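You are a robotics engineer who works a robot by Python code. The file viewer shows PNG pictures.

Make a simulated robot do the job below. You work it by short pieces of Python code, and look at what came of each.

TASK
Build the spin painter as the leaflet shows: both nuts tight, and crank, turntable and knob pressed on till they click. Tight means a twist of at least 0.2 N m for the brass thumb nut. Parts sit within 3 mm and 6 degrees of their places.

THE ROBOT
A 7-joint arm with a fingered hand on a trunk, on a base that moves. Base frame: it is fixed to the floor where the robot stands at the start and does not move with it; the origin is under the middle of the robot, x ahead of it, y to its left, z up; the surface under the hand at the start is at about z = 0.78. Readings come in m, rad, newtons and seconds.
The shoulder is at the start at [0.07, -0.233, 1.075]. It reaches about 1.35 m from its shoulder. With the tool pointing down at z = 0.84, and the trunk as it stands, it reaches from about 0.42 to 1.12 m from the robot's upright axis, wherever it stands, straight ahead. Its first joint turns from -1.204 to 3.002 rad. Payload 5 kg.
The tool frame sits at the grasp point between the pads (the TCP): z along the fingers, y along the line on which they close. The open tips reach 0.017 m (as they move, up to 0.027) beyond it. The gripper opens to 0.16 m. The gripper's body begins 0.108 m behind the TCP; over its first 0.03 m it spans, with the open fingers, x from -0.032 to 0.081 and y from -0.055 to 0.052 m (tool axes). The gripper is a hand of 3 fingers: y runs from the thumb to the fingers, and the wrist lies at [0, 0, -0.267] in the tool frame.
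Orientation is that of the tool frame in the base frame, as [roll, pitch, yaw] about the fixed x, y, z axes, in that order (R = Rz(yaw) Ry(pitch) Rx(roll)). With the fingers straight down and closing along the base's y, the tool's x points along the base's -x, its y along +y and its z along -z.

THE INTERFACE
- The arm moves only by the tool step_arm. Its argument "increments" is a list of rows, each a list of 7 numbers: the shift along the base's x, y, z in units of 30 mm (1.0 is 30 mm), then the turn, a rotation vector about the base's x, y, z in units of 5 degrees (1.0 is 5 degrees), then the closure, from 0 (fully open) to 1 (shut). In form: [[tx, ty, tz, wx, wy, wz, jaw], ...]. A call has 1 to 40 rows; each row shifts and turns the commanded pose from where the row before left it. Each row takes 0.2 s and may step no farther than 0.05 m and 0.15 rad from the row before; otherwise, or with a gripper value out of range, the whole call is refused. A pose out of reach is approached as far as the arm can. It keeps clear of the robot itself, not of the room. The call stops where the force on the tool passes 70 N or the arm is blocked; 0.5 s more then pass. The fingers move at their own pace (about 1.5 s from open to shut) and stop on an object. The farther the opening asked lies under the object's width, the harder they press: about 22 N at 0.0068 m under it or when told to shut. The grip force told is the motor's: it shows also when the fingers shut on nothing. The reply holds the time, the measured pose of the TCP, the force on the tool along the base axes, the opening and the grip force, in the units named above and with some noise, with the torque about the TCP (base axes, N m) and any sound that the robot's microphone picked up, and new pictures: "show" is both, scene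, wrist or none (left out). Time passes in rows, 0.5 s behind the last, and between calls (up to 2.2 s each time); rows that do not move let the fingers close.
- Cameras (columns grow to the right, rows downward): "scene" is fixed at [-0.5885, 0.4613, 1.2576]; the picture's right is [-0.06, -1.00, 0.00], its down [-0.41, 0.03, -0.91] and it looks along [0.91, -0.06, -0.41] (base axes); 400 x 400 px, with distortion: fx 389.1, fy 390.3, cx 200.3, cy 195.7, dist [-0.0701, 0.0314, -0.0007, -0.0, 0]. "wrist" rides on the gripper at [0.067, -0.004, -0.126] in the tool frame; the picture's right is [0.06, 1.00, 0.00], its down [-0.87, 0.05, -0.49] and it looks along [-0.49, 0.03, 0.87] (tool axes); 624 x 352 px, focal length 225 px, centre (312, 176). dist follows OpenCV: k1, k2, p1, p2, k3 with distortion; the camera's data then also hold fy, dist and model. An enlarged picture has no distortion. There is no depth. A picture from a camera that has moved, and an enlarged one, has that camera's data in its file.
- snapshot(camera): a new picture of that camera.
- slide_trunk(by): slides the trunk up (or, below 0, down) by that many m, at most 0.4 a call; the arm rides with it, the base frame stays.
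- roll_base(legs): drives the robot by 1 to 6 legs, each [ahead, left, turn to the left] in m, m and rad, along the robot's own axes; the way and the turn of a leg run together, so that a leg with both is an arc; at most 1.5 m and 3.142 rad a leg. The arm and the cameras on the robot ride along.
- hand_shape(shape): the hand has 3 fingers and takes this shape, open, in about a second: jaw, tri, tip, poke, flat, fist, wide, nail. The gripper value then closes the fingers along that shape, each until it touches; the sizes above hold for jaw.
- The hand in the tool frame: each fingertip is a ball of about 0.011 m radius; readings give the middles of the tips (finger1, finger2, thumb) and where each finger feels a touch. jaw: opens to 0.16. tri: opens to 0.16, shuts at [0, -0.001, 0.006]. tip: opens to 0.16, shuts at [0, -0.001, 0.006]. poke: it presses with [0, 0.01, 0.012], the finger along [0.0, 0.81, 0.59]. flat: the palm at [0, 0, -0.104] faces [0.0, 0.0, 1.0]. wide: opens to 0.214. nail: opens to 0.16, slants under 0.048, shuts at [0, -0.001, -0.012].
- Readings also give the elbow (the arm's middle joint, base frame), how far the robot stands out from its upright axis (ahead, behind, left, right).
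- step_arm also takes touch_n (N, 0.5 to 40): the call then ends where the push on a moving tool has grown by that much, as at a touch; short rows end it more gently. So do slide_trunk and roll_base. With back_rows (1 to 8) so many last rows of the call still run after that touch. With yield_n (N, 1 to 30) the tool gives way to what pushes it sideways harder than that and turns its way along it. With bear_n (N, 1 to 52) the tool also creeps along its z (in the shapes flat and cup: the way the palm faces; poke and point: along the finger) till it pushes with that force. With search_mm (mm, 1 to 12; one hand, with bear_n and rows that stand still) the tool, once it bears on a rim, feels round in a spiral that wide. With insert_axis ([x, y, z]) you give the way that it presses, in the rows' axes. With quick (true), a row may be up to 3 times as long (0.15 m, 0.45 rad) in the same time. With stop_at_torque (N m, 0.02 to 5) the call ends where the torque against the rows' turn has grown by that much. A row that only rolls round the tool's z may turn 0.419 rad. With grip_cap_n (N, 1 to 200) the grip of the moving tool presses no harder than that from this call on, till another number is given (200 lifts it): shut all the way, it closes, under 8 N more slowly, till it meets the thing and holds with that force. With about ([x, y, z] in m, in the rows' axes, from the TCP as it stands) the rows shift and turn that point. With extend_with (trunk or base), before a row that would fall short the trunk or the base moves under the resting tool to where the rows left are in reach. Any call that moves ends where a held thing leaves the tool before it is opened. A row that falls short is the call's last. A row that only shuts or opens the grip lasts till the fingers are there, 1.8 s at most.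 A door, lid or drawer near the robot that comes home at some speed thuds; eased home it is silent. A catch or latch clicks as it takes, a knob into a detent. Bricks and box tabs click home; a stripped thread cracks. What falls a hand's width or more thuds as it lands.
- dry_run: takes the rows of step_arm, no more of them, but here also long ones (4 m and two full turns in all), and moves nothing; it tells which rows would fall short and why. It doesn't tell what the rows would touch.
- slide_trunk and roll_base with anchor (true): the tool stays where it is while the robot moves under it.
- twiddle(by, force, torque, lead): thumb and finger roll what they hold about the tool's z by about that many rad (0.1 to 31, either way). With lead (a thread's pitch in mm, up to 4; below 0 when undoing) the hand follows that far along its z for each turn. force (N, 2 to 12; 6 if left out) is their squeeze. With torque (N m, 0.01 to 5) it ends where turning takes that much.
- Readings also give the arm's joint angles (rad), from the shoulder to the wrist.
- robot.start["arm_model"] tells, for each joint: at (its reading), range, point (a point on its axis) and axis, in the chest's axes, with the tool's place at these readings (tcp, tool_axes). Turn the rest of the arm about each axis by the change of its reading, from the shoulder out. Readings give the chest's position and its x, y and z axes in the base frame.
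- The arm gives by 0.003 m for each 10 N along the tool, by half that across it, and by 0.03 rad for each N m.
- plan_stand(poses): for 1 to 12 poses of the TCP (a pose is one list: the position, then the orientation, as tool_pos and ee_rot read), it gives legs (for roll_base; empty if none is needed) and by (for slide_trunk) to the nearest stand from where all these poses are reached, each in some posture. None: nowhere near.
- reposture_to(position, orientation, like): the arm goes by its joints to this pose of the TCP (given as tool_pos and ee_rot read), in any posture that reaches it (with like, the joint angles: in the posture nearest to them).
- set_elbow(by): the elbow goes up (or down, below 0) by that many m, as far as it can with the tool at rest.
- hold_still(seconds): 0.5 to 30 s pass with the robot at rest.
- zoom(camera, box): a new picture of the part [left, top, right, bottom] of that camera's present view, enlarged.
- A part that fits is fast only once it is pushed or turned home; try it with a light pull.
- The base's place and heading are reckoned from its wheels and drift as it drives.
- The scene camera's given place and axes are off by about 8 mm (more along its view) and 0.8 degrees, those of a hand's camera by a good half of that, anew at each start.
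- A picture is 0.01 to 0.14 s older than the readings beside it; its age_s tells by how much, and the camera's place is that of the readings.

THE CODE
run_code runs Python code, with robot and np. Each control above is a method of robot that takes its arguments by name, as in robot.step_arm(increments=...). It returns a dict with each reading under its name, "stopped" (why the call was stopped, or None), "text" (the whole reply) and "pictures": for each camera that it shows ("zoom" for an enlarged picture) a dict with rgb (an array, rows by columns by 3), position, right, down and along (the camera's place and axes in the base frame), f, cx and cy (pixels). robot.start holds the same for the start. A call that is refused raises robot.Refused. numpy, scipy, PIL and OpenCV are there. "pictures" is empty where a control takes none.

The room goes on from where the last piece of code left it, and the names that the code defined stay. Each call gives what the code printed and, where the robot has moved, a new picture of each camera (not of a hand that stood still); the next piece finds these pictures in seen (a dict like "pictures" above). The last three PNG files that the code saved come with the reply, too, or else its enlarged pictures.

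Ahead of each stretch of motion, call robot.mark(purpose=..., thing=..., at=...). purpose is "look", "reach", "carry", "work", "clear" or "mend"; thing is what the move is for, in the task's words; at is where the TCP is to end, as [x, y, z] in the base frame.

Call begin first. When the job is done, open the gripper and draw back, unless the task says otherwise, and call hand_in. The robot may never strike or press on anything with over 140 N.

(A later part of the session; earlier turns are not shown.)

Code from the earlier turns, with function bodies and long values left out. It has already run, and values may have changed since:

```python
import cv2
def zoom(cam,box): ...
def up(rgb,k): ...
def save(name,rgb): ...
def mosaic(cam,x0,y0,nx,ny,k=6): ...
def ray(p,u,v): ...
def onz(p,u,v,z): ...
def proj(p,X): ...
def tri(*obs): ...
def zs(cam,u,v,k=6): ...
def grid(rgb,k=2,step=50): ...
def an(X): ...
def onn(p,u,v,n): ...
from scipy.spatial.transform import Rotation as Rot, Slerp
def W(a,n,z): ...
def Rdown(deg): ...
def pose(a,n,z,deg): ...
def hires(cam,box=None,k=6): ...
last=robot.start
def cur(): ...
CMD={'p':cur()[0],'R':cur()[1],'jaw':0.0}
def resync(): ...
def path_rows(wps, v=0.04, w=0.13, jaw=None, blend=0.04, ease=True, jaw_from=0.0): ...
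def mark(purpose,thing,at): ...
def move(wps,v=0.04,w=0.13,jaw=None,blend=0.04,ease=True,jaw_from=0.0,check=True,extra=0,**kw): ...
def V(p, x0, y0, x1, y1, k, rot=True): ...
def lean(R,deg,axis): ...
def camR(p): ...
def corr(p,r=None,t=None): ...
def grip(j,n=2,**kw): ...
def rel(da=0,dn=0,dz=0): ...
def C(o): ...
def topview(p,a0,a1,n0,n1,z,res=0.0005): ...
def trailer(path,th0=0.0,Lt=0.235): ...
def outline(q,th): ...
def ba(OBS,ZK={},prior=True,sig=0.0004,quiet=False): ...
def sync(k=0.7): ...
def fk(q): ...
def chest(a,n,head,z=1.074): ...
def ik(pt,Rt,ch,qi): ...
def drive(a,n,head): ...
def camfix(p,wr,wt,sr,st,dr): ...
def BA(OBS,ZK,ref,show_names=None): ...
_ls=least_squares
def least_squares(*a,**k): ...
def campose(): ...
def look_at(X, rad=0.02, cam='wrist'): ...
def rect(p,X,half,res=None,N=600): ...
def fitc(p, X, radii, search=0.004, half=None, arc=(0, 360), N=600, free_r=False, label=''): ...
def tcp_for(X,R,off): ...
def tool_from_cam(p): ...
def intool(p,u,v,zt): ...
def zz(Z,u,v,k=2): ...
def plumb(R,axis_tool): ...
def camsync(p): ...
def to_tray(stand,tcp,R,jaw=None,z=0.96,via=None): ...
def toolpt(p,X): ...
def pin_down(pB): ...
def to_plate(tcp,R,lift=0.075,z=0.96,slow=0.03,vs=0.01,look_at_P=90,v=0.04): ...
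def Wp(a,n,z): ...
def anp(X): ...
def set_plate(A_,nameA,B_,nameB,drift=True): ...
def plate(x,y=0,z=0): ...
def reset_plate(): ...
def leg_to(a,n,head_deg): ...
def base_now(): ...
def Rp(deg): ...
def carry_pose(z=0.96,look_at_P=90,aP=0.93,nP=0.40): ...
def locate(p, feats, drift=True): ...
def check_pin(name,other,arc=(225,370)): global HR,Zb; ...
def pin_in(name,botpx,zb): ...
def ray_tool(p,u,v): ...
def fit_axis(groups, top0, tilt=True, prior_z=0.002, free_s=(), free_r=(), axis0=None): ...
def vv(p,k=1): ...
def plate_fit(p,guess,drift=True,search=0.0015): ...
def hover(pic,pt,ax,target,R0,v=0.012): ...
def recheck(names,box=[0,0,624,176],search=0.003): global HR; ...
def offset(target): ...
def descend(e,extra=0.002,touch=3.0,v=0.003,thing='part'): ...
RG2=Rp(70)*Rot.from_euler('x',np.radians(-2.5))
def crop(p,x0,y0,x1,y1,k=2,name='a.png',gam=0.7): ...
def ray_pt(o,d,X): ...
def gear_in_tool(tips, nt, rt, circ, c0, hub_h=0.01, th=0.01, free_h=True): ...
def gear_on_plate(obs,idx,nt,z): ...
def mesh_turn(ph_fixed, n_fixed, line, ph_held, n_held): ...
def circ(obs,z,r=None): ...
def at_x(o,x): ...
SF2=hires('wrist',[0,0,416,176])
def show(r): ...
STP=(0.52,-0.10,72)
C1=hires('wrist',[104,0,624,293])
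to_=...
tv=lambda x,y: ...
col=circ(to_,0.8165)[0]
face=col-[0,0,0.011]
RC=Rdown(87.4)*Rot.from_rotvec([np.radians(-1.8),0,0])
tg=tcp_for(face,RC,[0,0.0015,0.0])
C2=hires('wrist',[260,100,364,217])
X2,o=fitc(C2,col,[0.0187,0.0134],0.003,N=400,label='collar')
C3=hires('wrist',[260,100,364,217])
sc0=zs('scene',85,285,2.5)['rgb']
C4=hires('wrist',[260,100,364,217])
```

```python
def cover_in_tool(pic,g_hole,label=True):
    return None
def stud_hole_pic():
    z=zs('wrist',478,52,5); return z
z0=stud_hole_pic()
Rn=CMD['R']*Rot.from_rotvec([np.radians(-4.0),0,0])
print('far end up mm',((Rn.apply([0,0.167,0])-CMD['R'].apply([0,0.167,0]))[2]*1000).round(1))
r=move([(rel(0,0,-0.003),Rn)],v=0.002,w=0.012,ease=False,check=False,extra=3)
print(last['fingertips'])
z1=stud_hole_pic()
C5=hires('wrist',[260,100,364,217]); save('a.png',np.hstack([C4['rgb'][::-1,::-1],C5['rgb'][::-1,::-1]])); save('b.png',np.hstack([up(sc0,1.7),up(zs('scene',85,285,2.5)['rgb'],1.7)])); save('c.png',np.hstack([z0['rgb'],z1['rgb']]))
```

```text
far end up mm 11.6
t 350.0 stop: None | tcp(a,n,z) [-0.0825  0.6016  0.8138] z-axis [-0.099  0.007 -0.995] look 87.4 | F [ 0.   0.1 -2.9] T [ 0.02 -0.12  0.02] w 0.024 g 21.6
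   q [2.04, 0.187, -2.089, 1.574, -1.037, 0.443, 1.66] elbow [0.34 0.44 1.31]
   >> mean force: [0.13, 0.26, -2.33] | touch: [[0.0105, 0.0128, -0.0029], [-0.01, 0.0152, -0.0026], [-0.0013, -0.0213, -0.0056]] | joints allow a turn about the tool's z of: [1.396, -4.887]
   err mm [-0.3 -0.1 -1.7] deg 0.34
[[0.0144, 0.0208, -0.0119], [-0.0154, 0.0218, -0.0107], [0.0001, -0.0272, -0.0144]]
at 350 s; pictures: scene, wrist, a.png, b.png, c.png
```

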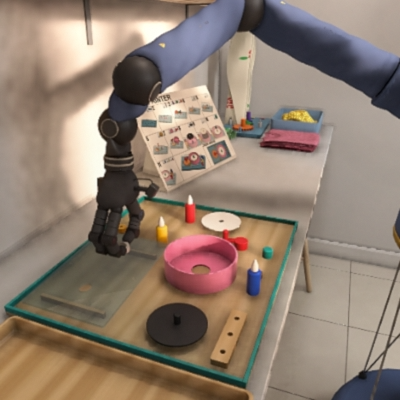

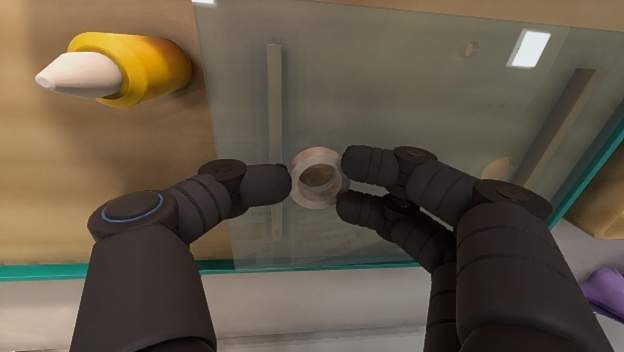

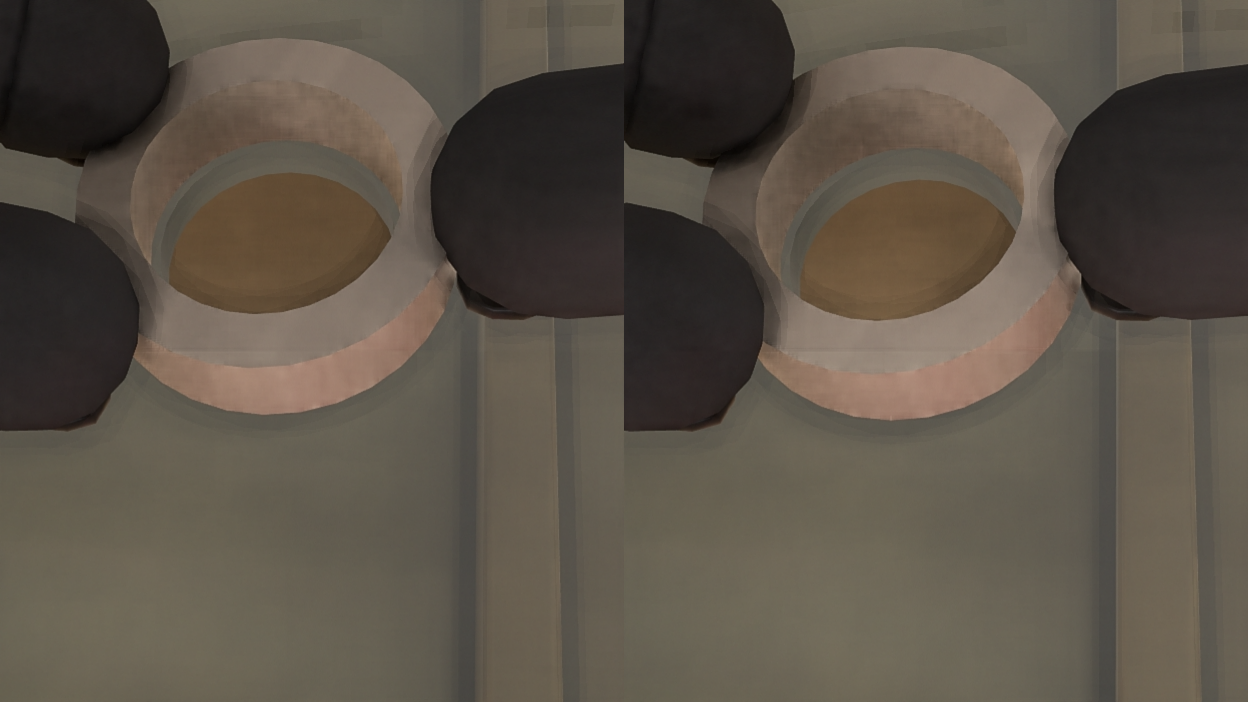

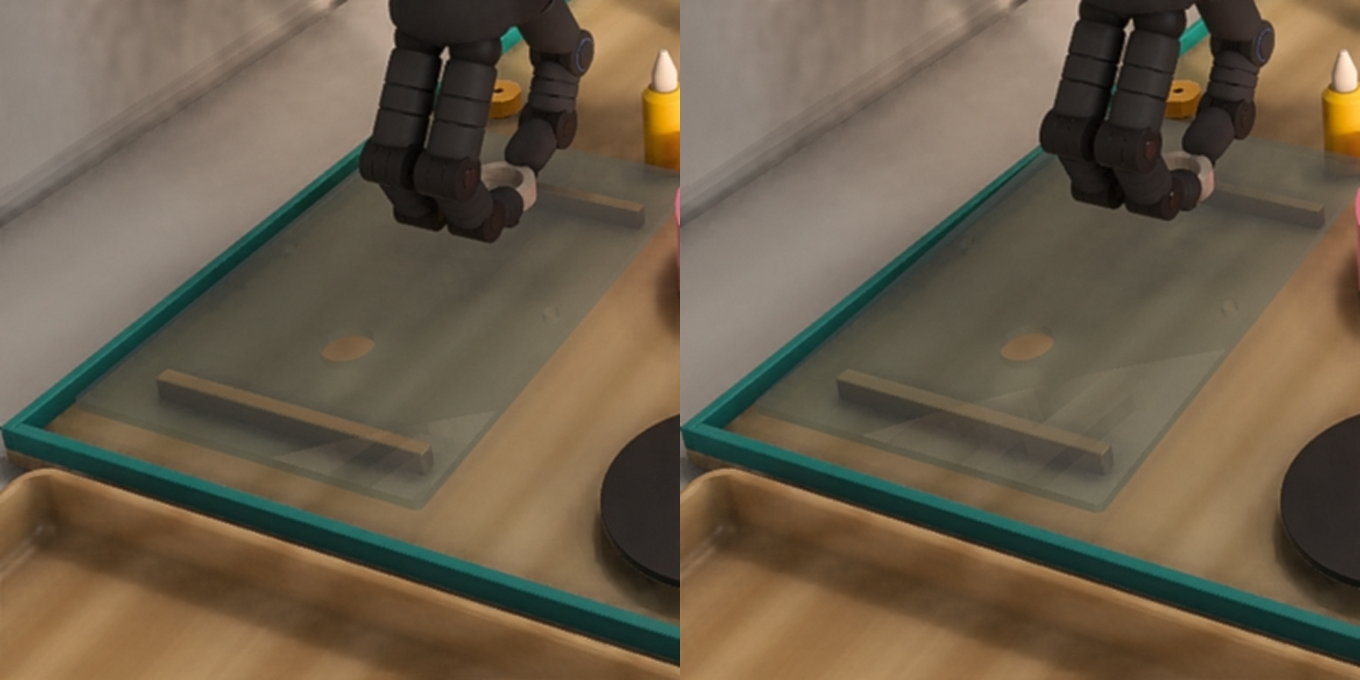

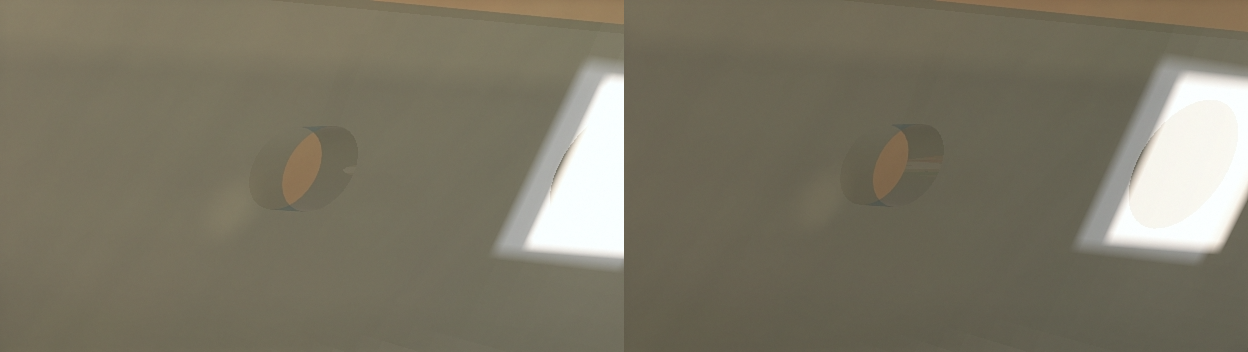

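```python
print(an(corr(C1)['position']))
cp_=an(corr(C1)['position'])
def tvz(x,y,z): 
    P=np.r_[tv(x,y),0.806]; return (cp_+(P-cp_)*(z-cp_[2])/(0.806-cp_[2])).round(4)
print('rim inner top',tvz(750,80,0.80),tvz(1250,103,0.80),'cover rear',tvz(750,116,0.8055),tvz(1190,139,0.8055),'front',tvz(1160,830,0.8005),tvz(145,783,0.8005),'right edge',tvz(1200,150,0.8055),tvz(1168,815,0.8055))
print('left rim inner top',tvz(112,320,0.80),tvz(100,690,0.80),'cover left',tvz(143,320,0.8055),tvz(127,750,0.8055))
f=vv(C1,0.45); print('bottle',an(circ(f([(1056,600),(1070,570),(1066,634),(1100,657)]),0.788,0.0128)[0]))
im=topview(corr(SF2),-0.33,0.05,0.28,0.62,0.803,0.0004); save('a.png',im); print(an(corr(SF2)['position']))
# can the wide grip pose be reached from here?
for look in (2,6,10,182):
    print(look); sv=dict(CMD)
    move([(rel(0,0,0.06),None),(W(-0.16,0.59,0.87),Rdown(90+(look-90)*0.5)),(W(-0.16,0.59,0.85),Rdown(look)),(W(-0.16,0.59,0.80),Rdown(look))],check='only')
```

```text
[-0.0777  0.5286  0.9852]
rim inner top [-0.1343  0.7057  0.8   ] [-0.0051  0.6998  0.8   ] cover rear [-0.1327  0.6915  0.8055] [-0.0223  0.6857  0.8055] front [-0.0285  0.512   0.8005] [-0.2901  0.5241  0.8005] right edge [-0.0198  0.6829  0.8055] [-0.0279  0.5162  0.8055]
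left rim inner top [-0.2992  0.6437  0.8   ] [-0.3023  0.5481  0.8   ] cover left [-0.2848  0.6403  0.8055] [-0.2888  0.5325  0.8055]
bottle [0.0013 0.5423 0.788 ]
[-0.0814  0.3134  0.9741]
2
DRY: 16 every row is in reach
fingertips at the last pose, as now bent (base frame): [[0.094, 0.628, 0.81], [0.122, 0.618, 0.809], [0.09, 0.578, 0.812]]
6
DRY: 15 every row is in reach
fingertips at the last pose, as now bent (base frame): [[0.092, 0.627, 0.811], [0.121, 0.619, 0.81], [0.092, 0.577, 0.813]]
10
DRY: 15 every row is in reach
fingertips at the last pose, as now bent (base frame): [[0.091, 0.627, 0.811], [0.12, 0.621, 0.81], [0.093, 0.577, 0.813]]
182
DRY: 17 every row is in reach
fingertips at the last pose, as now bent (base frame): [[0.106, 0.578, 0.811], [0.078, 0.588, 0.81], [0.11, 0.628, 0.813]]
at 350 s; pictures: scene, wrist, a.png
```

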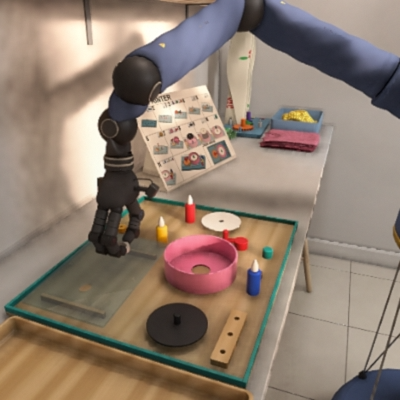

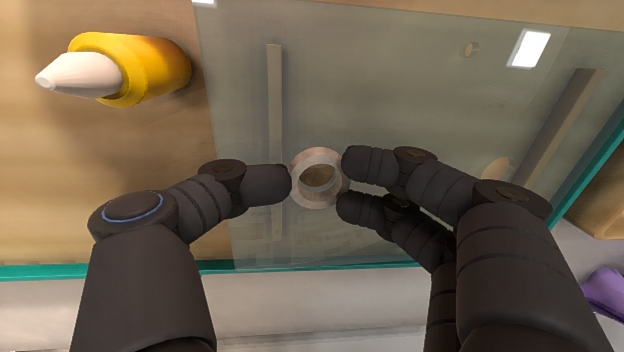

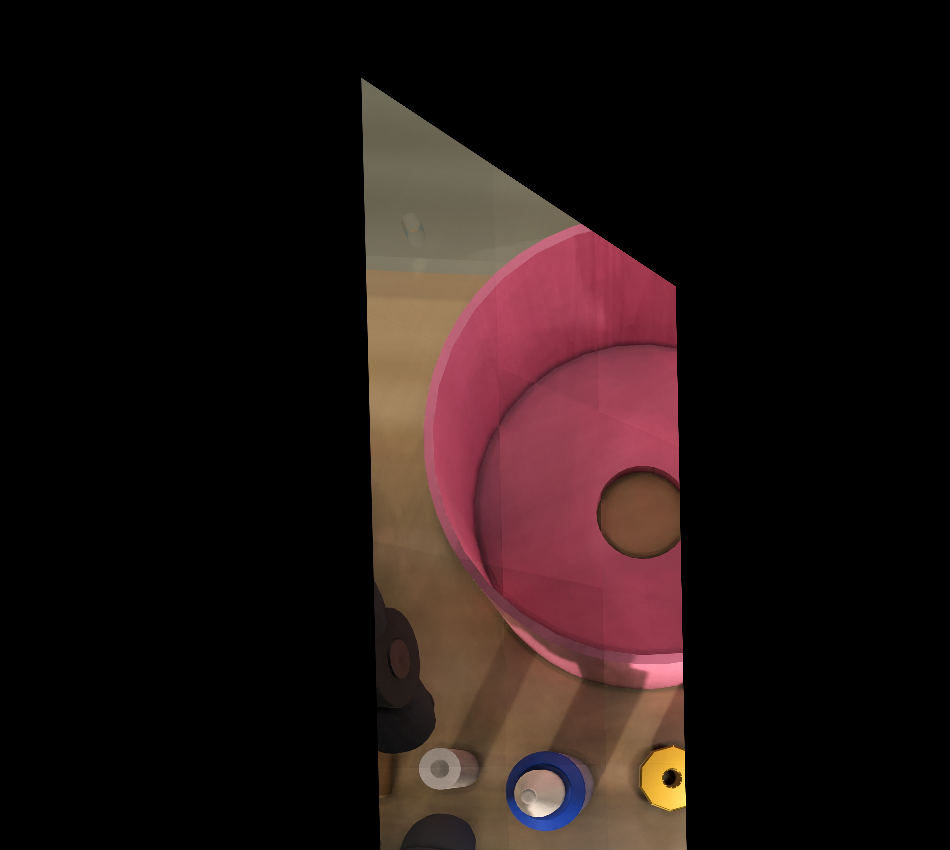

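```python
sync()
Rn=Rot.from_euler('z',np.radians(6))*CMD['R']*Rot.from_rotvec([np.radians(2.0),0,0])
mark('mend','cover',rel(0,-0.009,-0.008))
r=move([(rel(0,-0.009,-0.004),Rn)],v=0.003,w=0.025,ease=False,check=False,extra=1)
r=move([(rel(0,0,-0.008),Rn*Rot.from_rotvec([np.radians(1.0),0,0]))],v=0.002,ease=False,check=False,touch_n=2.5)
save('b.png',np.hstack([up(sc0,1.7),up(zs('scene',85,285,2.5)['rgb'],1.7)]))
```

```text
t 352.2 stop: None | tcp(a,n,z) [-0.0813  0.5927  0.8092] z-axis [-0.075 -0.003 -0.997] look 93.6 | F [-0.7 -0.6 -0.5] T [ 0.02  0.15 -0.05] w 0.024 g 21.9
   q [2.049, 0.171, -2.105, 1.58, -1.038, 0.461, 1.566] elbow [0.33 0.44 1.31]
   >> touch: [[0.0098, 0.0136, -0.003], [-0.01, 0.0153, -0.0024], [-0.0007, -0.0191, -0.0096]] | joints allow a turn about the tool's z of: [1.571, -4.712]
   err mm [ 1.1  0.1 -1.1] deg 0.57
t 353.4 stop: stopped in row 3: the force on the tool changed by as much as was asked; the commanded pose now lies on the row's line, as far along as the tool got | tcp(a,n,z) [-0.0804  0.5929  0.8067] z-axis [-0.075 -0.003 -0.997] look 93.5 | F [-0.5  0.4  0.9] T [-0.04  0.19 -0.04] w 0.0236 g 21.8
   q [2.046, 0.169, -2.107, 1.58, -1.037, 0.457, 1.567] elbow [0.33 0.44 1.31]
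   >> touch: [[0.0097, 0.0139, -0.0035], [-0.01, 0.0139, -0.0031], [-0.0016, -0.0204, -0.01]] | joints allow a turn about the tool's z of: [1.571, -4.712] | stopped in row 3: the force on the tool changed by as much as was asked; the commanded pose now lies on the row's line, as far along as the tool got
   err mm [2.  0.3 4.4] deg 1.47
at 353 s; pictures: scene, wrist, b.png
```

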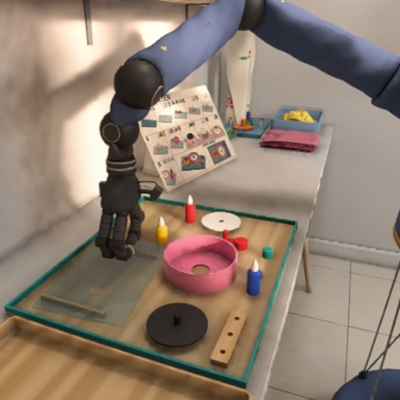

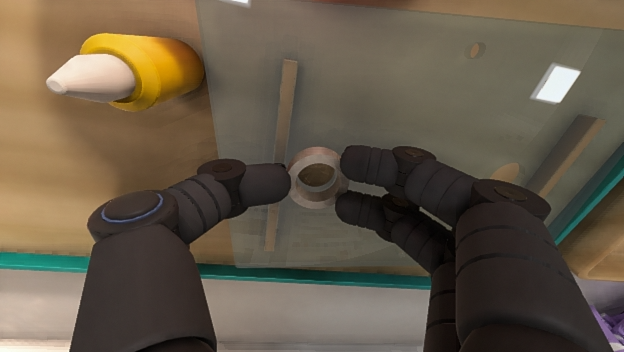

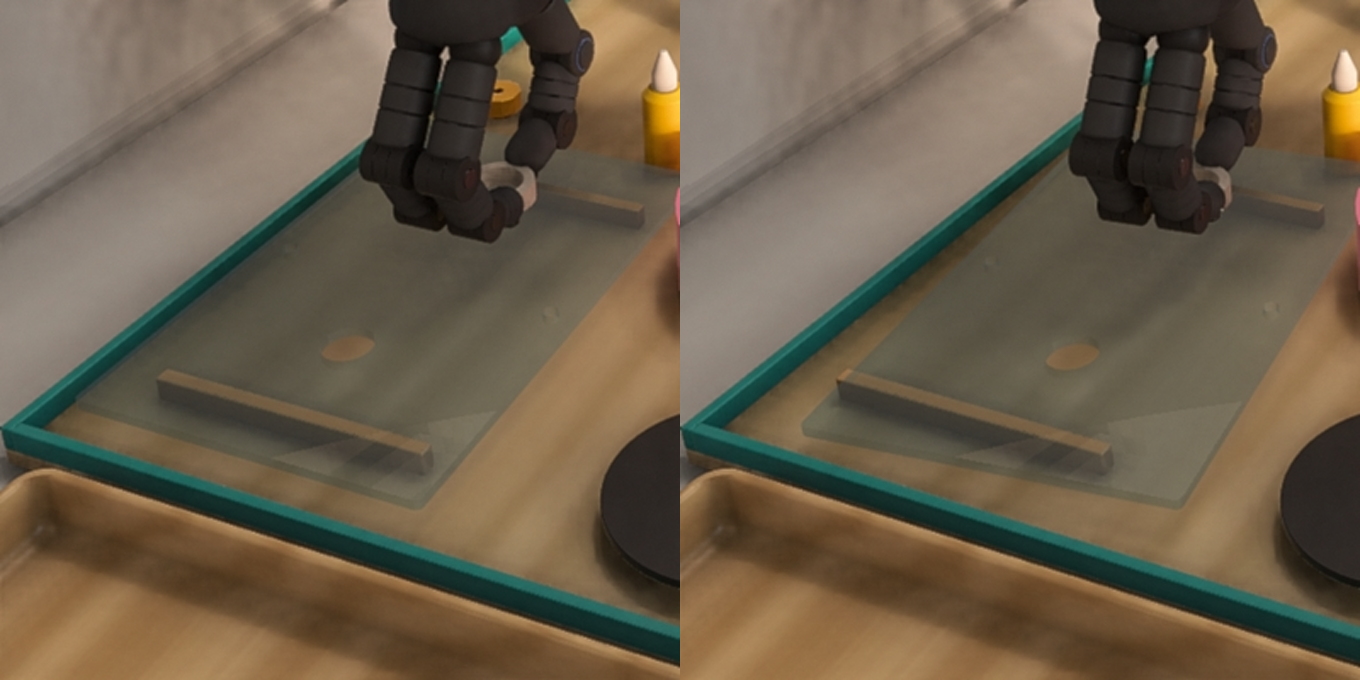

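```python
resync(); mark('clear','cover',rel(0,0,0.05)); grip(0.76,1)
ang=3.4; ux=W(np.cos(np.radians(ang)),np.sin(np.radians(ang)),0)
cm=W(-0.0812,0.5925,0.803)-0.072*ux
mark('reach','cover',cm)
RW=Rdown(ang)
r=move([(rel(0,0,0.035),None),(cm+[0,0,0.062]+0.02*ux,Rdown(45)),(cm+[0,0,0.062],RW)],v=0.03,blend=0.03)
show(robot.hand_shape(shape='wide')); CMD['jaw']=0.0; print(last['fingertips'])
r=move([(cm+[0,0,0.035],RW)],v=0.015,jaw=0.13,extra=2); print(last['fingertips'])
save('a.png',hires('scene',[20,170,170,290],6)['rgb'])
```

```text
t 354.5 stop: None | tcp(a,n,z) [-0.08    0.5928  0.8067] z-axis [-0.067 -0.002 -0.998] look 93.6 | F [ 0.2  0.3 -0.1] T [ 0.02 -0.04 -0.03] w 0.037 g 0.1
   q [2.047, 0.166, -2.108, 1.578, -1.04, 0.461, 1.566] elbow [0.33 0.44 1.31]
   >> mean force: [0.07, -0.05, 0.32] | joints allow a turn about the tool's z of: [1.571, -4.712]
t 357.9 stop: None | tcp(a,n,z) [-0.1534  0.5887  0.8648] z-axis [-0.003 -0.017 -1.   ] look 3.3 | F [-0.5 -0.1 -0.2] T [-0.01 -0.   -0.01] w 0.037 g 0.0
   q [2.004, 0.03, -1.95, 1.353, -1.311, 0.513, 3.023] elbow [0.25 0.43 1.3 ]
   >> joints allow a turn about the tool's z of: [0.0, -6.283]
   err mm [-0.4  0.4 -0.2] deg 0.98
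t 358.8 stop: None | tcp(a,n,z) [-0.1537  0.5883  0.8652] z-axis [-0.002 -0.019 -1.   ] look 3.5 | F [-0.1 -0.3  0.1] T [-0.01  0.03 -0.03] w 0.2102 g 0.1
   q [2.005, 0.028, -1.95, 1.353, -1.311, 0.513, 3.019] elbow [0.25 0.43 1.3 ]
[[0.0155, 0.1147, -0.0092], [-0.0154, 0.1139, -0.009], [-0.0005, -0.1177, -0.0145]]
t 360.4 stop: None | tcp(a,n,z) [-0.1533  0.5881  0.8398] z-axis [-0.002 -0.017 -1.   ] look 3.5 | F [ 0.2 -0.2 -0.4] T [0.01 0.02 0.  ] w 0.1706 g 0.1
   q [1.96, 0.037, -1.925, 1.356, -1.323, 0.463, 3.019] elbow [0.25 0.44 1.27]
   >> mean force: [-0.12, 0.31, 0.0] | joints allow a turn about the tool's z of: [0.0, -6.283]
   err mm [-0.2 -0.1  1.8] deg 0.97
[[0.0144, 0.1022, -0.0008], [-0.0155, 0.1033, -0.001], [-0.0001, -0.1043, -0.0028]]
at 360 s; pictures: scene, wrist, a.png
```

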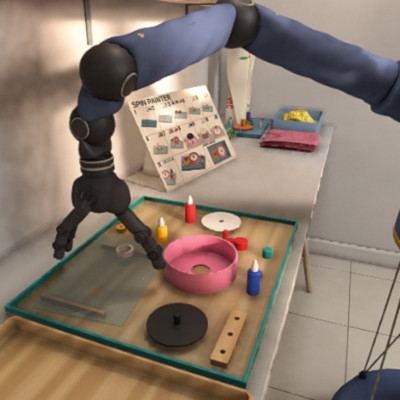

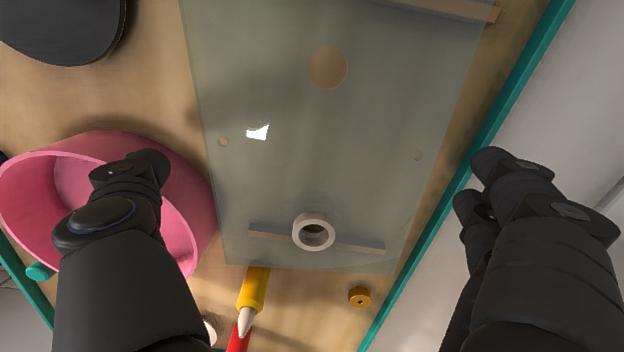

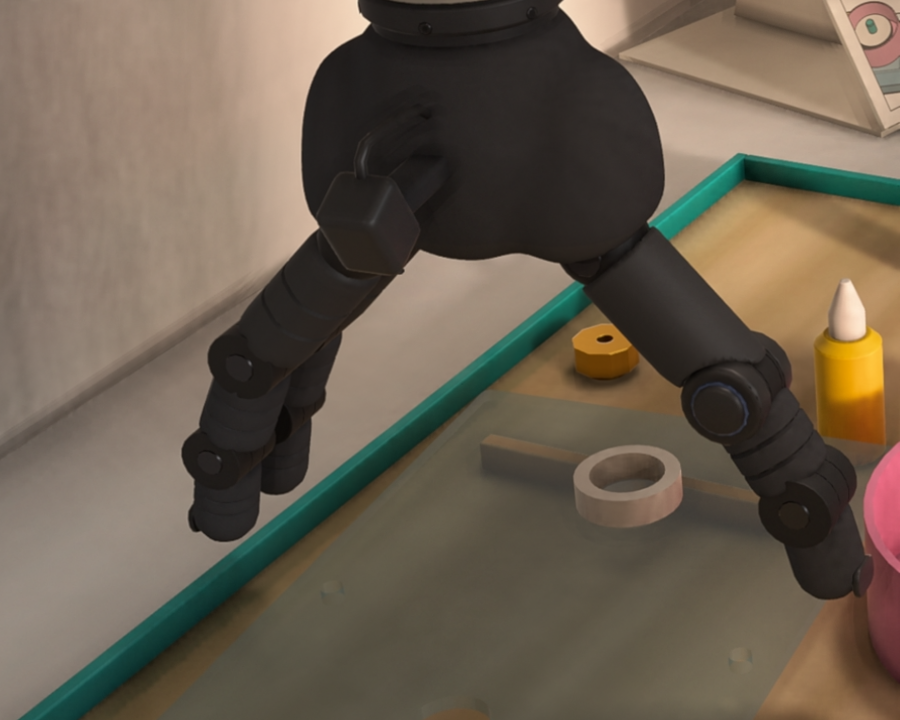

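```python
W1=hires('wrist',[104,0,520,293])
im=topview(corr(W1),-0.30,0.0,0.46,0.73,0.803,0.00025); save('a.png',(255*np.clip((im/255.-0.1)*1.6,0,1)).astype(np.uint8))
tc,Rc=tool_from_cam(W1); print(an(tc),an(corr(W1)['position']),[an(tc+Rc.apply(t)).round(4) for t in last['fingertips']])
```

```text
[-0.1529  0.5871  0.8363] [-0.2208  0.5785  0.9598] [array([-0.1732,  0.6883,  0.8355]), array([-0.1434,  0.6911,  0.8356]), array([-0.1467,  0.483 ,  0.8408])]
at 360 s; pictures: a.png
```

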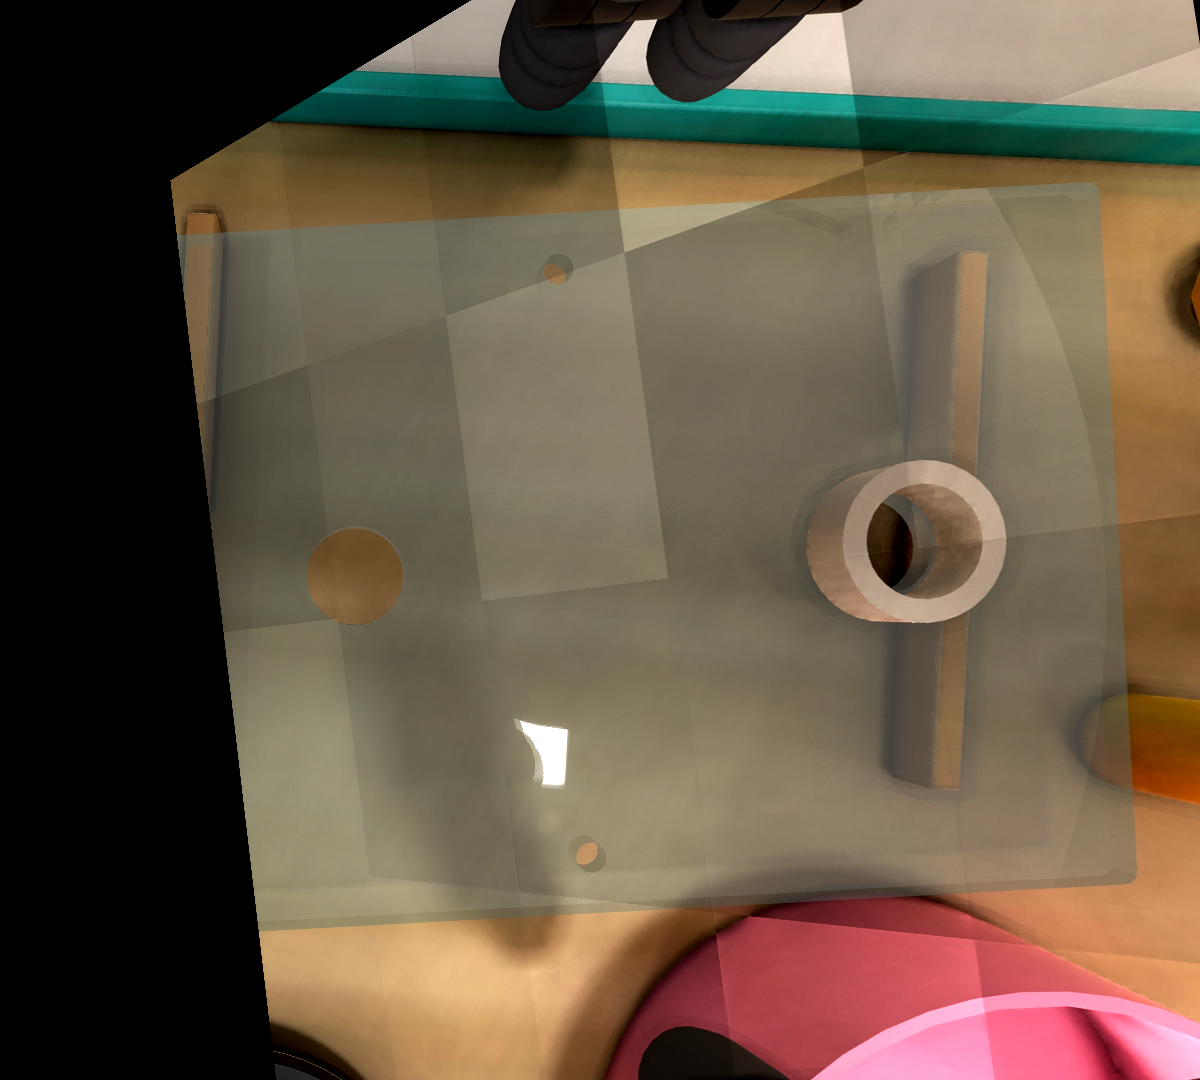

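```python
CMD['p']=tc.copy()
RW2=Rdown(3.6)*Rot.from_rotvec([np.radians(-1.3),0,0]); print('z-axis',an(RW2.apply([0,0,1])))
CMD['R']=RW
tg=W(-0.1515,0.5893,0.7985); mark('reach','cover',tg)
r=move([(tg+[0,0,0.022],RW2),(tg,RW2)],v=0.005,blend=0.01,touch_n=3.0)
print(last['fingertips']); p,R=cur(); print([an(p+R.apply(t)).round(4) for t in last['fingertips']])
save('a.png',hires('scene',[40,215,180,300],6)['rgb'])
W2=hires('wrist',[104,100,520,217]); save('b.png',cv2.resize(W2['rgb'],None,fx=0.55,fy=0.55,interpolation=cv2.INTER_AREA))
```

```text
z-axis [-0.0014  0.0226 -0.9997]
t 362.6 stop: None | tcp(a,n,z) [-0.1529  0.59    0.8007] z-axis [-0.004  0.004 -1.   ] look 3.4 | F [-0.2 -0.3  0.4] T [ 0.    0.   -0.02] w 0.1856 g 0.1
   q [1.885, 0.052, -1.881, 1.367, -1.342, 0.356, 3.021] elbow [0.26 0.45 1.23]
   >> joints allow a turn about the tool's z of: [0.0, -6.283]
   err mm [-1.4  0.7  2.2] deg 1.07
[[0.0145, 0.103, -0.0016], [-0.0155, 0.1033, -0.001], [0.0008, -0.1046, -0.0036]]
[array([-0.1736,  0.6919,  0.8028]), array([-0.1437,  0.694 ,  0.8021]), array([-0.1475,  0.4855,  0.8038])]
at 363 s; pictures: scene, wrist, a.png, b.png
```

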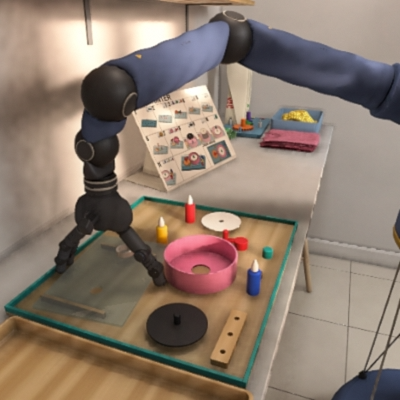

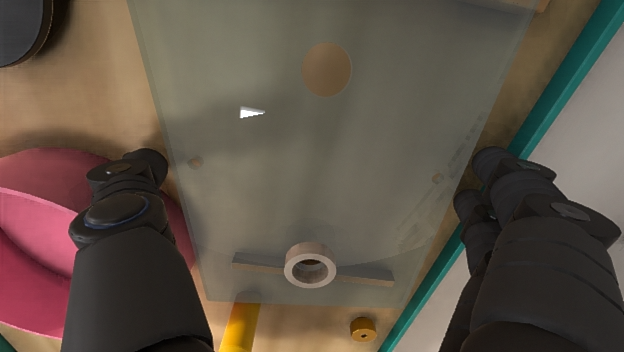

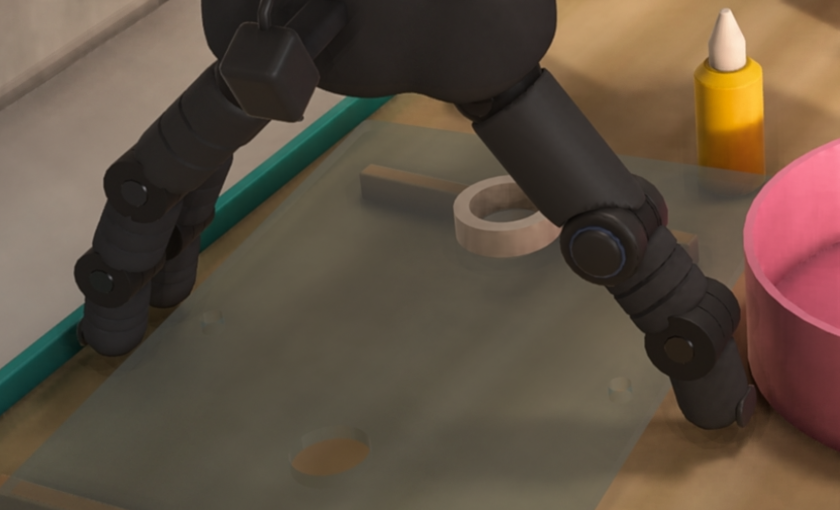

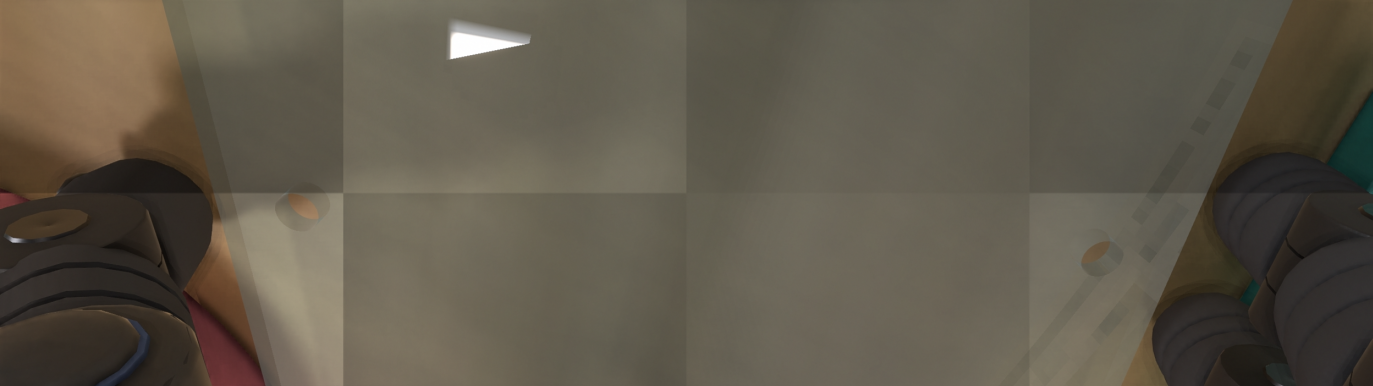

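```python
CM={'hF':(0.055,-0.074,0),'hB':(0.055,0.074,0),'hO':(0,0,0),'col':(0.132,0,0.0135)}
def pose_fit(obs,model,R0,t0,label=''):
    names=list(obs); rays=[ray_tool(*obs[n]) for n in names]; M=np.array([model[n] for n in names])
    def res(x):
        X=(Rot.from_rotvec(x[3:])*R0).apply(M)+x[:3]
        return np.r_[np.concatenate([ray_pt(o,d/np.linalg.norm(d),P) for (o,d),P in zip(rays,X)])/0.00015,x[3:]/0.3]
    s=_ls(res,np.r_[t0,0,0,0],x_scale=0.001); R=Rot.from_rotvec(s.x[3:])*R0; sd=np.sqrt(np.diag(np.linalg.inv(s.jac.T@s.jac)))
    print(label,'origin mm',(s.x[:3]*1000).round(1),'rot deg',np.degrees(s.x[3:]).round(2),'+-',np.degrees(sd[3:]).round(2),'res mm',(np.linalg.norm(s.fun[:-3].reshape(-1,3),axis=1)*0.15).round(2)); return s.x[:3],R
RCV0=Rot.from_matrix(np.diag([-1,1,-1.]))
def ctr(pic,u,v,zt,radii,search=0.0015,label='',arc=(0,360)):
    # centre of a level circle near pixel (u,v), lying at tool depth zt; gives an observation
    tc,Rc=tool_from_cam(pic); X=tc+Rc.apply(intool(pic,u,v,zt)); Y,o=fitc(pic,X,radii,search,N=300,label=label,arc=arc); uv=proj(corr(pic),Y)[0]; return (pic,uv[0],uv[1]),o
Zo=hires('wrist',[275,40,379,98.66]); Zc=hires('wrist',[260,235,364,293.66])
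oO,o1=ctr(Zo,(327-275)*6,(69-40)*6,-0.002,[0.0124],label='hO'); oC,o2=ctr(Zc,(310-260)*6,(270-235)*6,-0.0155,[0.0187,0.0134],label='col')
save('a.png',np.hstack([o1,o2]))
ct,cR=pose_fit({'hF':(W2,303/.55,206/.55),'hB':(W2,1099/.55,256/.55),'hO':oO,'col':oC},CM,RCV0,[0.06,0,0])
for P in [(0.06,0.0875,0),(0.06,-0.0875,0)]: print((ct+cR.apply(P)).round(4))
```

```text
fit hO [-0.211   0.5886  0.8024] off mm [ 0.4 -0.4] score 0.23 r x1.000
  fit col [-0.0785  0.5966  0.8152] off mm [2.1 0.3] score 0.66 r x1.000
 origin mm [59.5  0.1 -1.8] rot deg [-0.42 -0.21  0.01] +- [0.17 0.22 0.08] res mm [0.17 0.34 0.41 0.12]
[-0.0005  0.0876 -0.0026]
[-0.0005 -0.0874 -0.0014]
at 363 s; pictures: a.png
```

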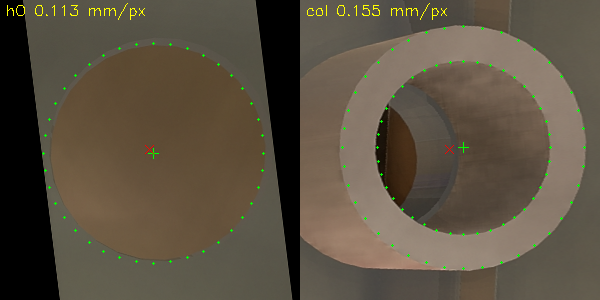

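```python
RW3=RW2*Rot.from_rotvec([np.radians(-0.6),0,0])
r=move([(rel(0,0,-0.0012),RW3)],v=0.003,ease=False,check=False)
r=grip(1.0,3,grip_cap_n=25); print(last['fingertips'])
W3=hires('wrist',[104,100,520,217])
mark('carry','cover',plate(0.06,0,0.025))
r=move([(rel(0,0,0.012),None)],v=0.002,ease=False,check=False,extra=3); print(last['fingertips'])
save('a.png',hires('scene',[0,215,180,335],6)['rgb'])
W4=hires('wrist',[104,100,520,217]); save('b.png',np.vstack([cv2.resize(w['rgb'],None,fx=0.55,fy=0.55,interpolation=cv2.INTER_AREA) for w in (W3,W4)]))
```

```text
t 363.2 stop: None | tcp(a,n,z) [-0.1525  0.5902  0.7999] z-axis [-0.001  0.015 -1.   ] look 3.5 | F [ 0.3 -0.9  0.4] T [-0.03  0.01  0.02] w 0.1856 g 0.1
   q [1.874, 0.056, -1.864, 1.37, -1.36, 0.332, 3.019] elbow [0.26 0.46 1.23]
   >> joints allow a turn about the tool's z of: [0.0, -6.283]
   err mm [-1.   0.9  2.6] deg 1.07
t 364.6 stop: None | tcp(a,n,z) [-0.1517  0.5902  0.8018] z-axis [ 0.002  0.014 -1.   ] look 3.6 | F [ 0.7 -0.8  3.8] T [-0.06  0.01  0.  ] w 0.1743 g 22.0
   q [1.876, 0.054, -1.864, 1.367, -1.361, 0.335, 3.018] elbow [0.25 0.46 1.23]
   >> mean force: [-0.4, -1.06, 1.82] | touch: [[0.0148, 0.0869, -0.0034], [-0.015, 0.0871, -0.003], [-0.0001, -0.0894, -0.0048]] | joints allow a turn about the tool's z of: [0.0, -6.283]
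[[0.0157, 0.0957, 0.0033], [-0.0149, 0.0961, 0.0024], [-0.0002, -0.0986, 0.0006]]
t 366.5 stop: None | tcp(a,n,z) [-0.1513  0.59    0.8104] z-axis [-0.     0.017 -1.   ] look 3.6 | F [-0.1  0.9 -3.1] T [0. 0. 0.] w 0.1742 g 21.5
   q [1.887, 0.056, -1.857, 1.368, -1.372, 0.34, 3.018] elbow [0.26 0.46 1.24]
   >> mean force: [0.03, -0.02, -2.95] | touch: [[0.0152, 0.088, -0.002], [-0.0143, 0.0876, -0.0023], [0.0004, -0.0883, -0.0054]] | joints allow a turn about the tool's z of: [0.0, -6.283]
   err mm [0.2 0.7 1.1] deg 0.95
[[0.0155, 0.0963, 0.003], [-0.0149, 0.0961, 0.0024], [-0.0001, -0.0977, 0.0007]]
at 367 s; pictures: scene, wrist, a.png, b.png
```

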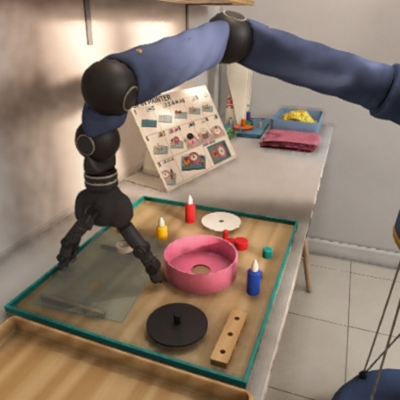

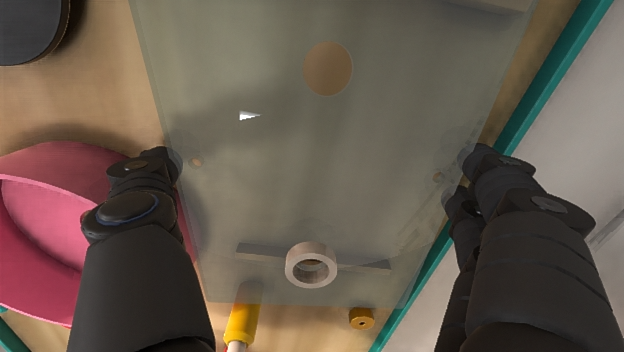

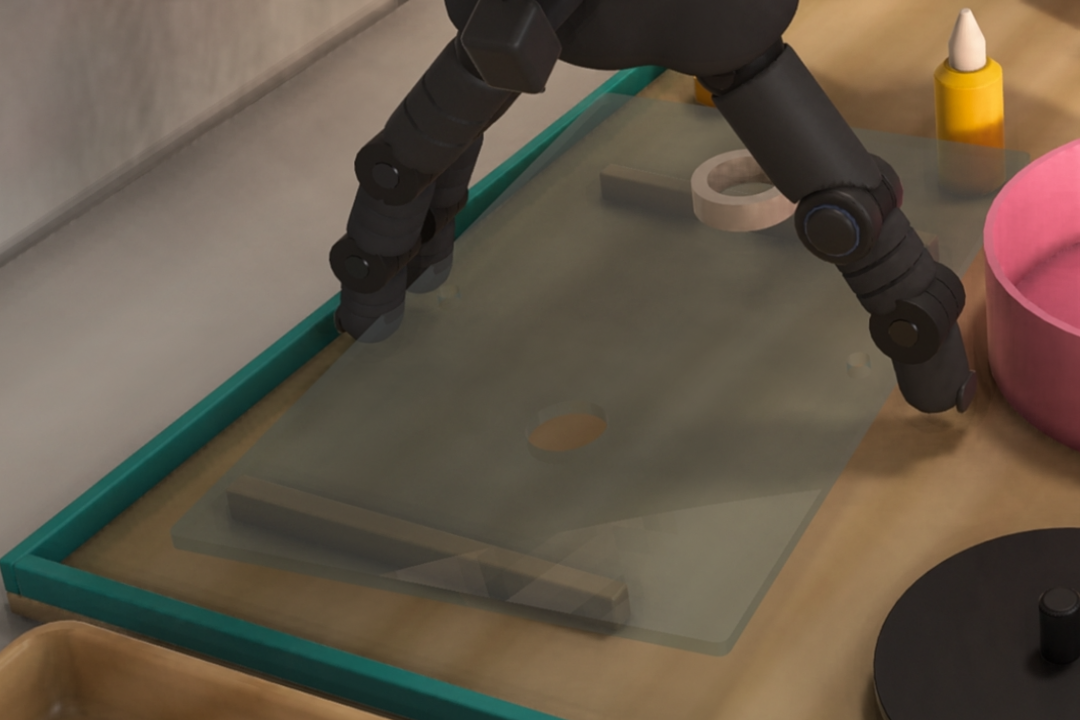

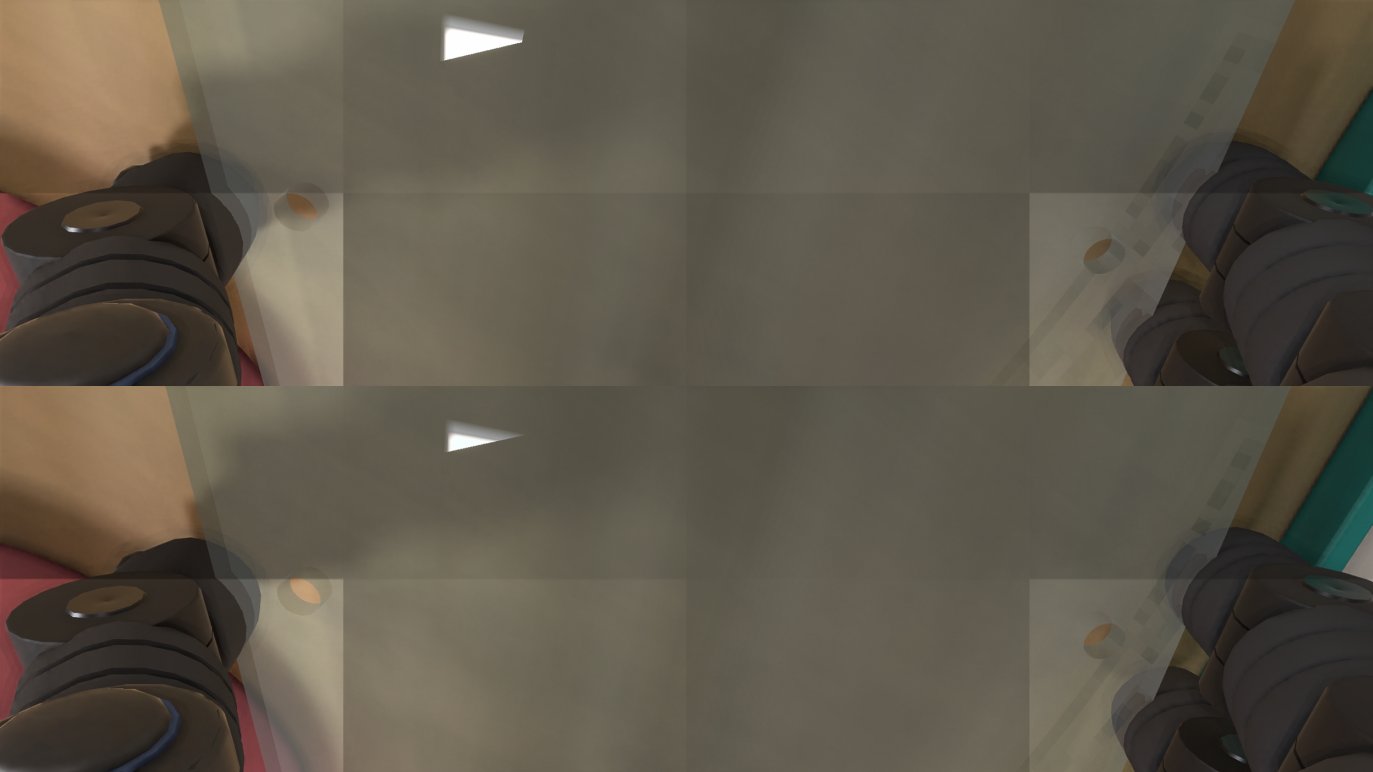

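```python
za=[zs('wrist',196,162,6),zs('wrist',438,178,6)]
r=show(robot.hold_still(seconds=2.5)); print(last['fingertips'])
zb=[zs('wrist',196,162,6),zs('wrist',438,178,6)]
save('a.png',np.vstack([np.hstack([z['rgb'] for z in za]),np.hstack([z['rgb'] for z in zb])]))
print(base_now(),leg_to(*STP))
```

```text
t 369.0 stop: None | tcp(a,n,z) [-0.1514  0.5899  0.8102] z-axis [-0.     0.017 -1.   ] look 3.6 | F [ 0.2  1.3 -2.9] T [-0.    0.01 -0.01] w 0.1742 g 22.2
   q [1.887, 0.056, -1.857, 1.368, -1.372, 0.34, 3.018] elbow [0.26 0.46 1.23]
   >> mean force: [0.14, 0.21, -2.57] | touch: [[0.0151, 0.0881, -0.0025], [-0.0149, 0.088, -0.0025], [-0.0002, -0.0877, -0.0047]]
[[0.0155, 0.0963, 0.003], [-0.0149, 0.0961, 0.0024], [-0.0001, -0.0977, 0.0007]]
(np.float64(0.1661256875481035), np.float64(-0.18025314725066383), np.float64(104.7911522991607)) [0.09137165722698923, -0.356331792897162, -0.5723135731432627]
at 369 s; pictures: scene, wrist, a.png
```

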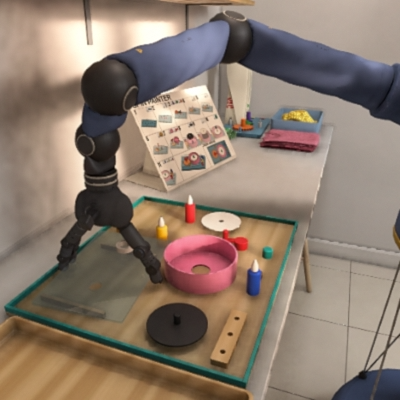

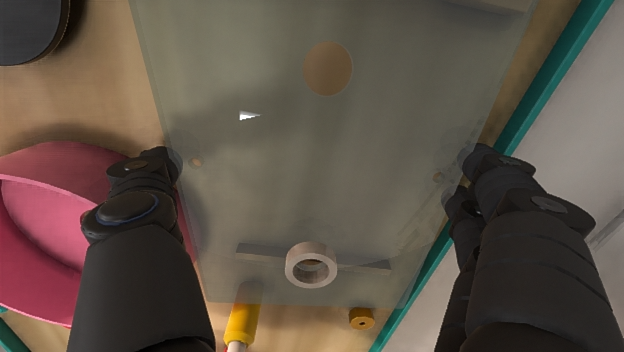

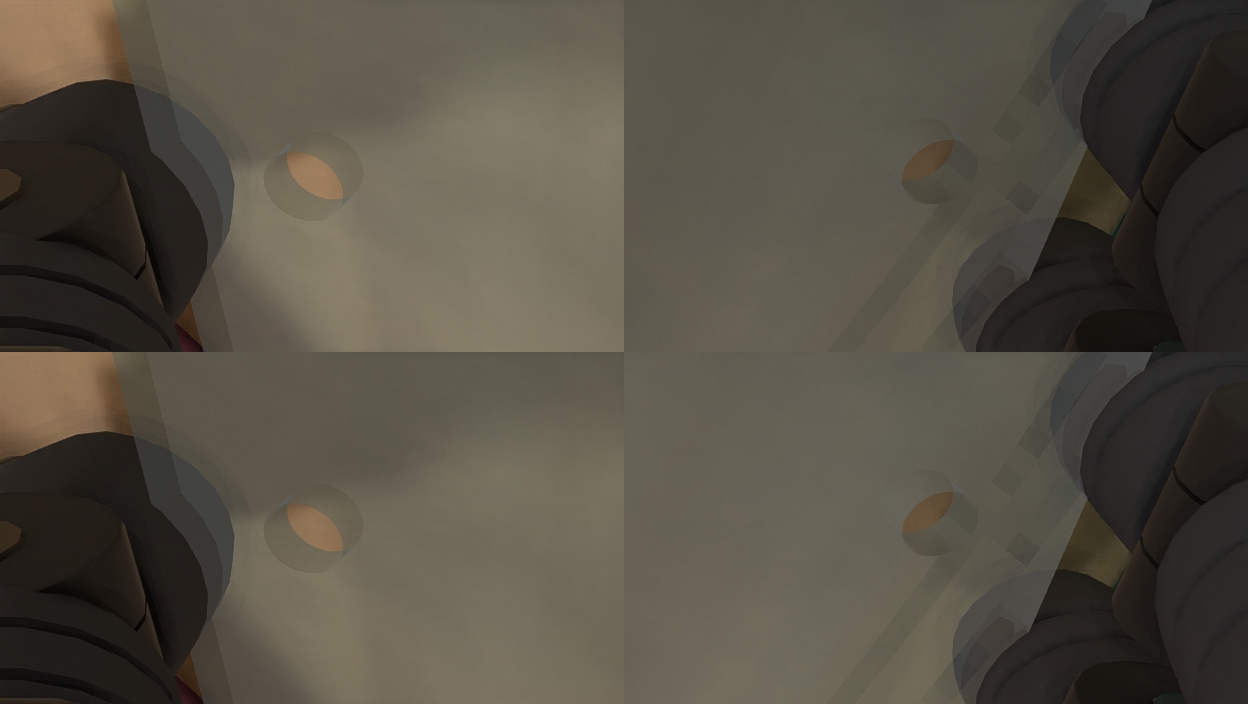

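```python
roll=Rot.from_rotvec([np.radians(-0.9),0,0])
cp,cR=carry_pose(0.95,0,0.87,0.36); print(an(cp))
mark('carry','cover',plate(0.06,0,0.025))
r=move([(rel(-0.003,0.003,0.015),RW3),(rel(-0.004,0.004,0.10),Rdown(4)*roll),(cp,cR*roll)],v=0.025,w=0.06,blend=0.05)
assert abs(r['gripper_width']-0.174)<0.004
zb=[zs('wrist',196,162,6),zs('wrist',438,178,6)]
save('a.png',np.vstack([np.hstack([z['rgb'] for z in za]),np.hstack([z['rgb'] for z in zb])]))
```

```text
[0.2286 0.3901 0.95  ]
t 374.1 stop: None | tcp(a,n,z) [0.2283 0.3929 0.9528] z-axis [-0.006 -0.    -1.   ] look 29.7 | F [ 0.  -0.5 -3. ] T [ 0.   -0.03 -0.03] w 0.1733 g 22.3
   q [2.41, 0.724, -2.019, 2.299, -1.267, 0.541, 2.772] elbow [0.65 0.3  1.39]
   >> touch: [[0.0148, 0.089, -0.0014], [-0.0153, 0.0882, -0.0009], [0.0005, -0.0881, -0.0041]] | joints allow a turn about the tool's z of: [0.175, -5.76]
   err mm [-0.2  2.7  2.8] deg 0.81
at 374 s; pictures: scene, wrist, a.png
```

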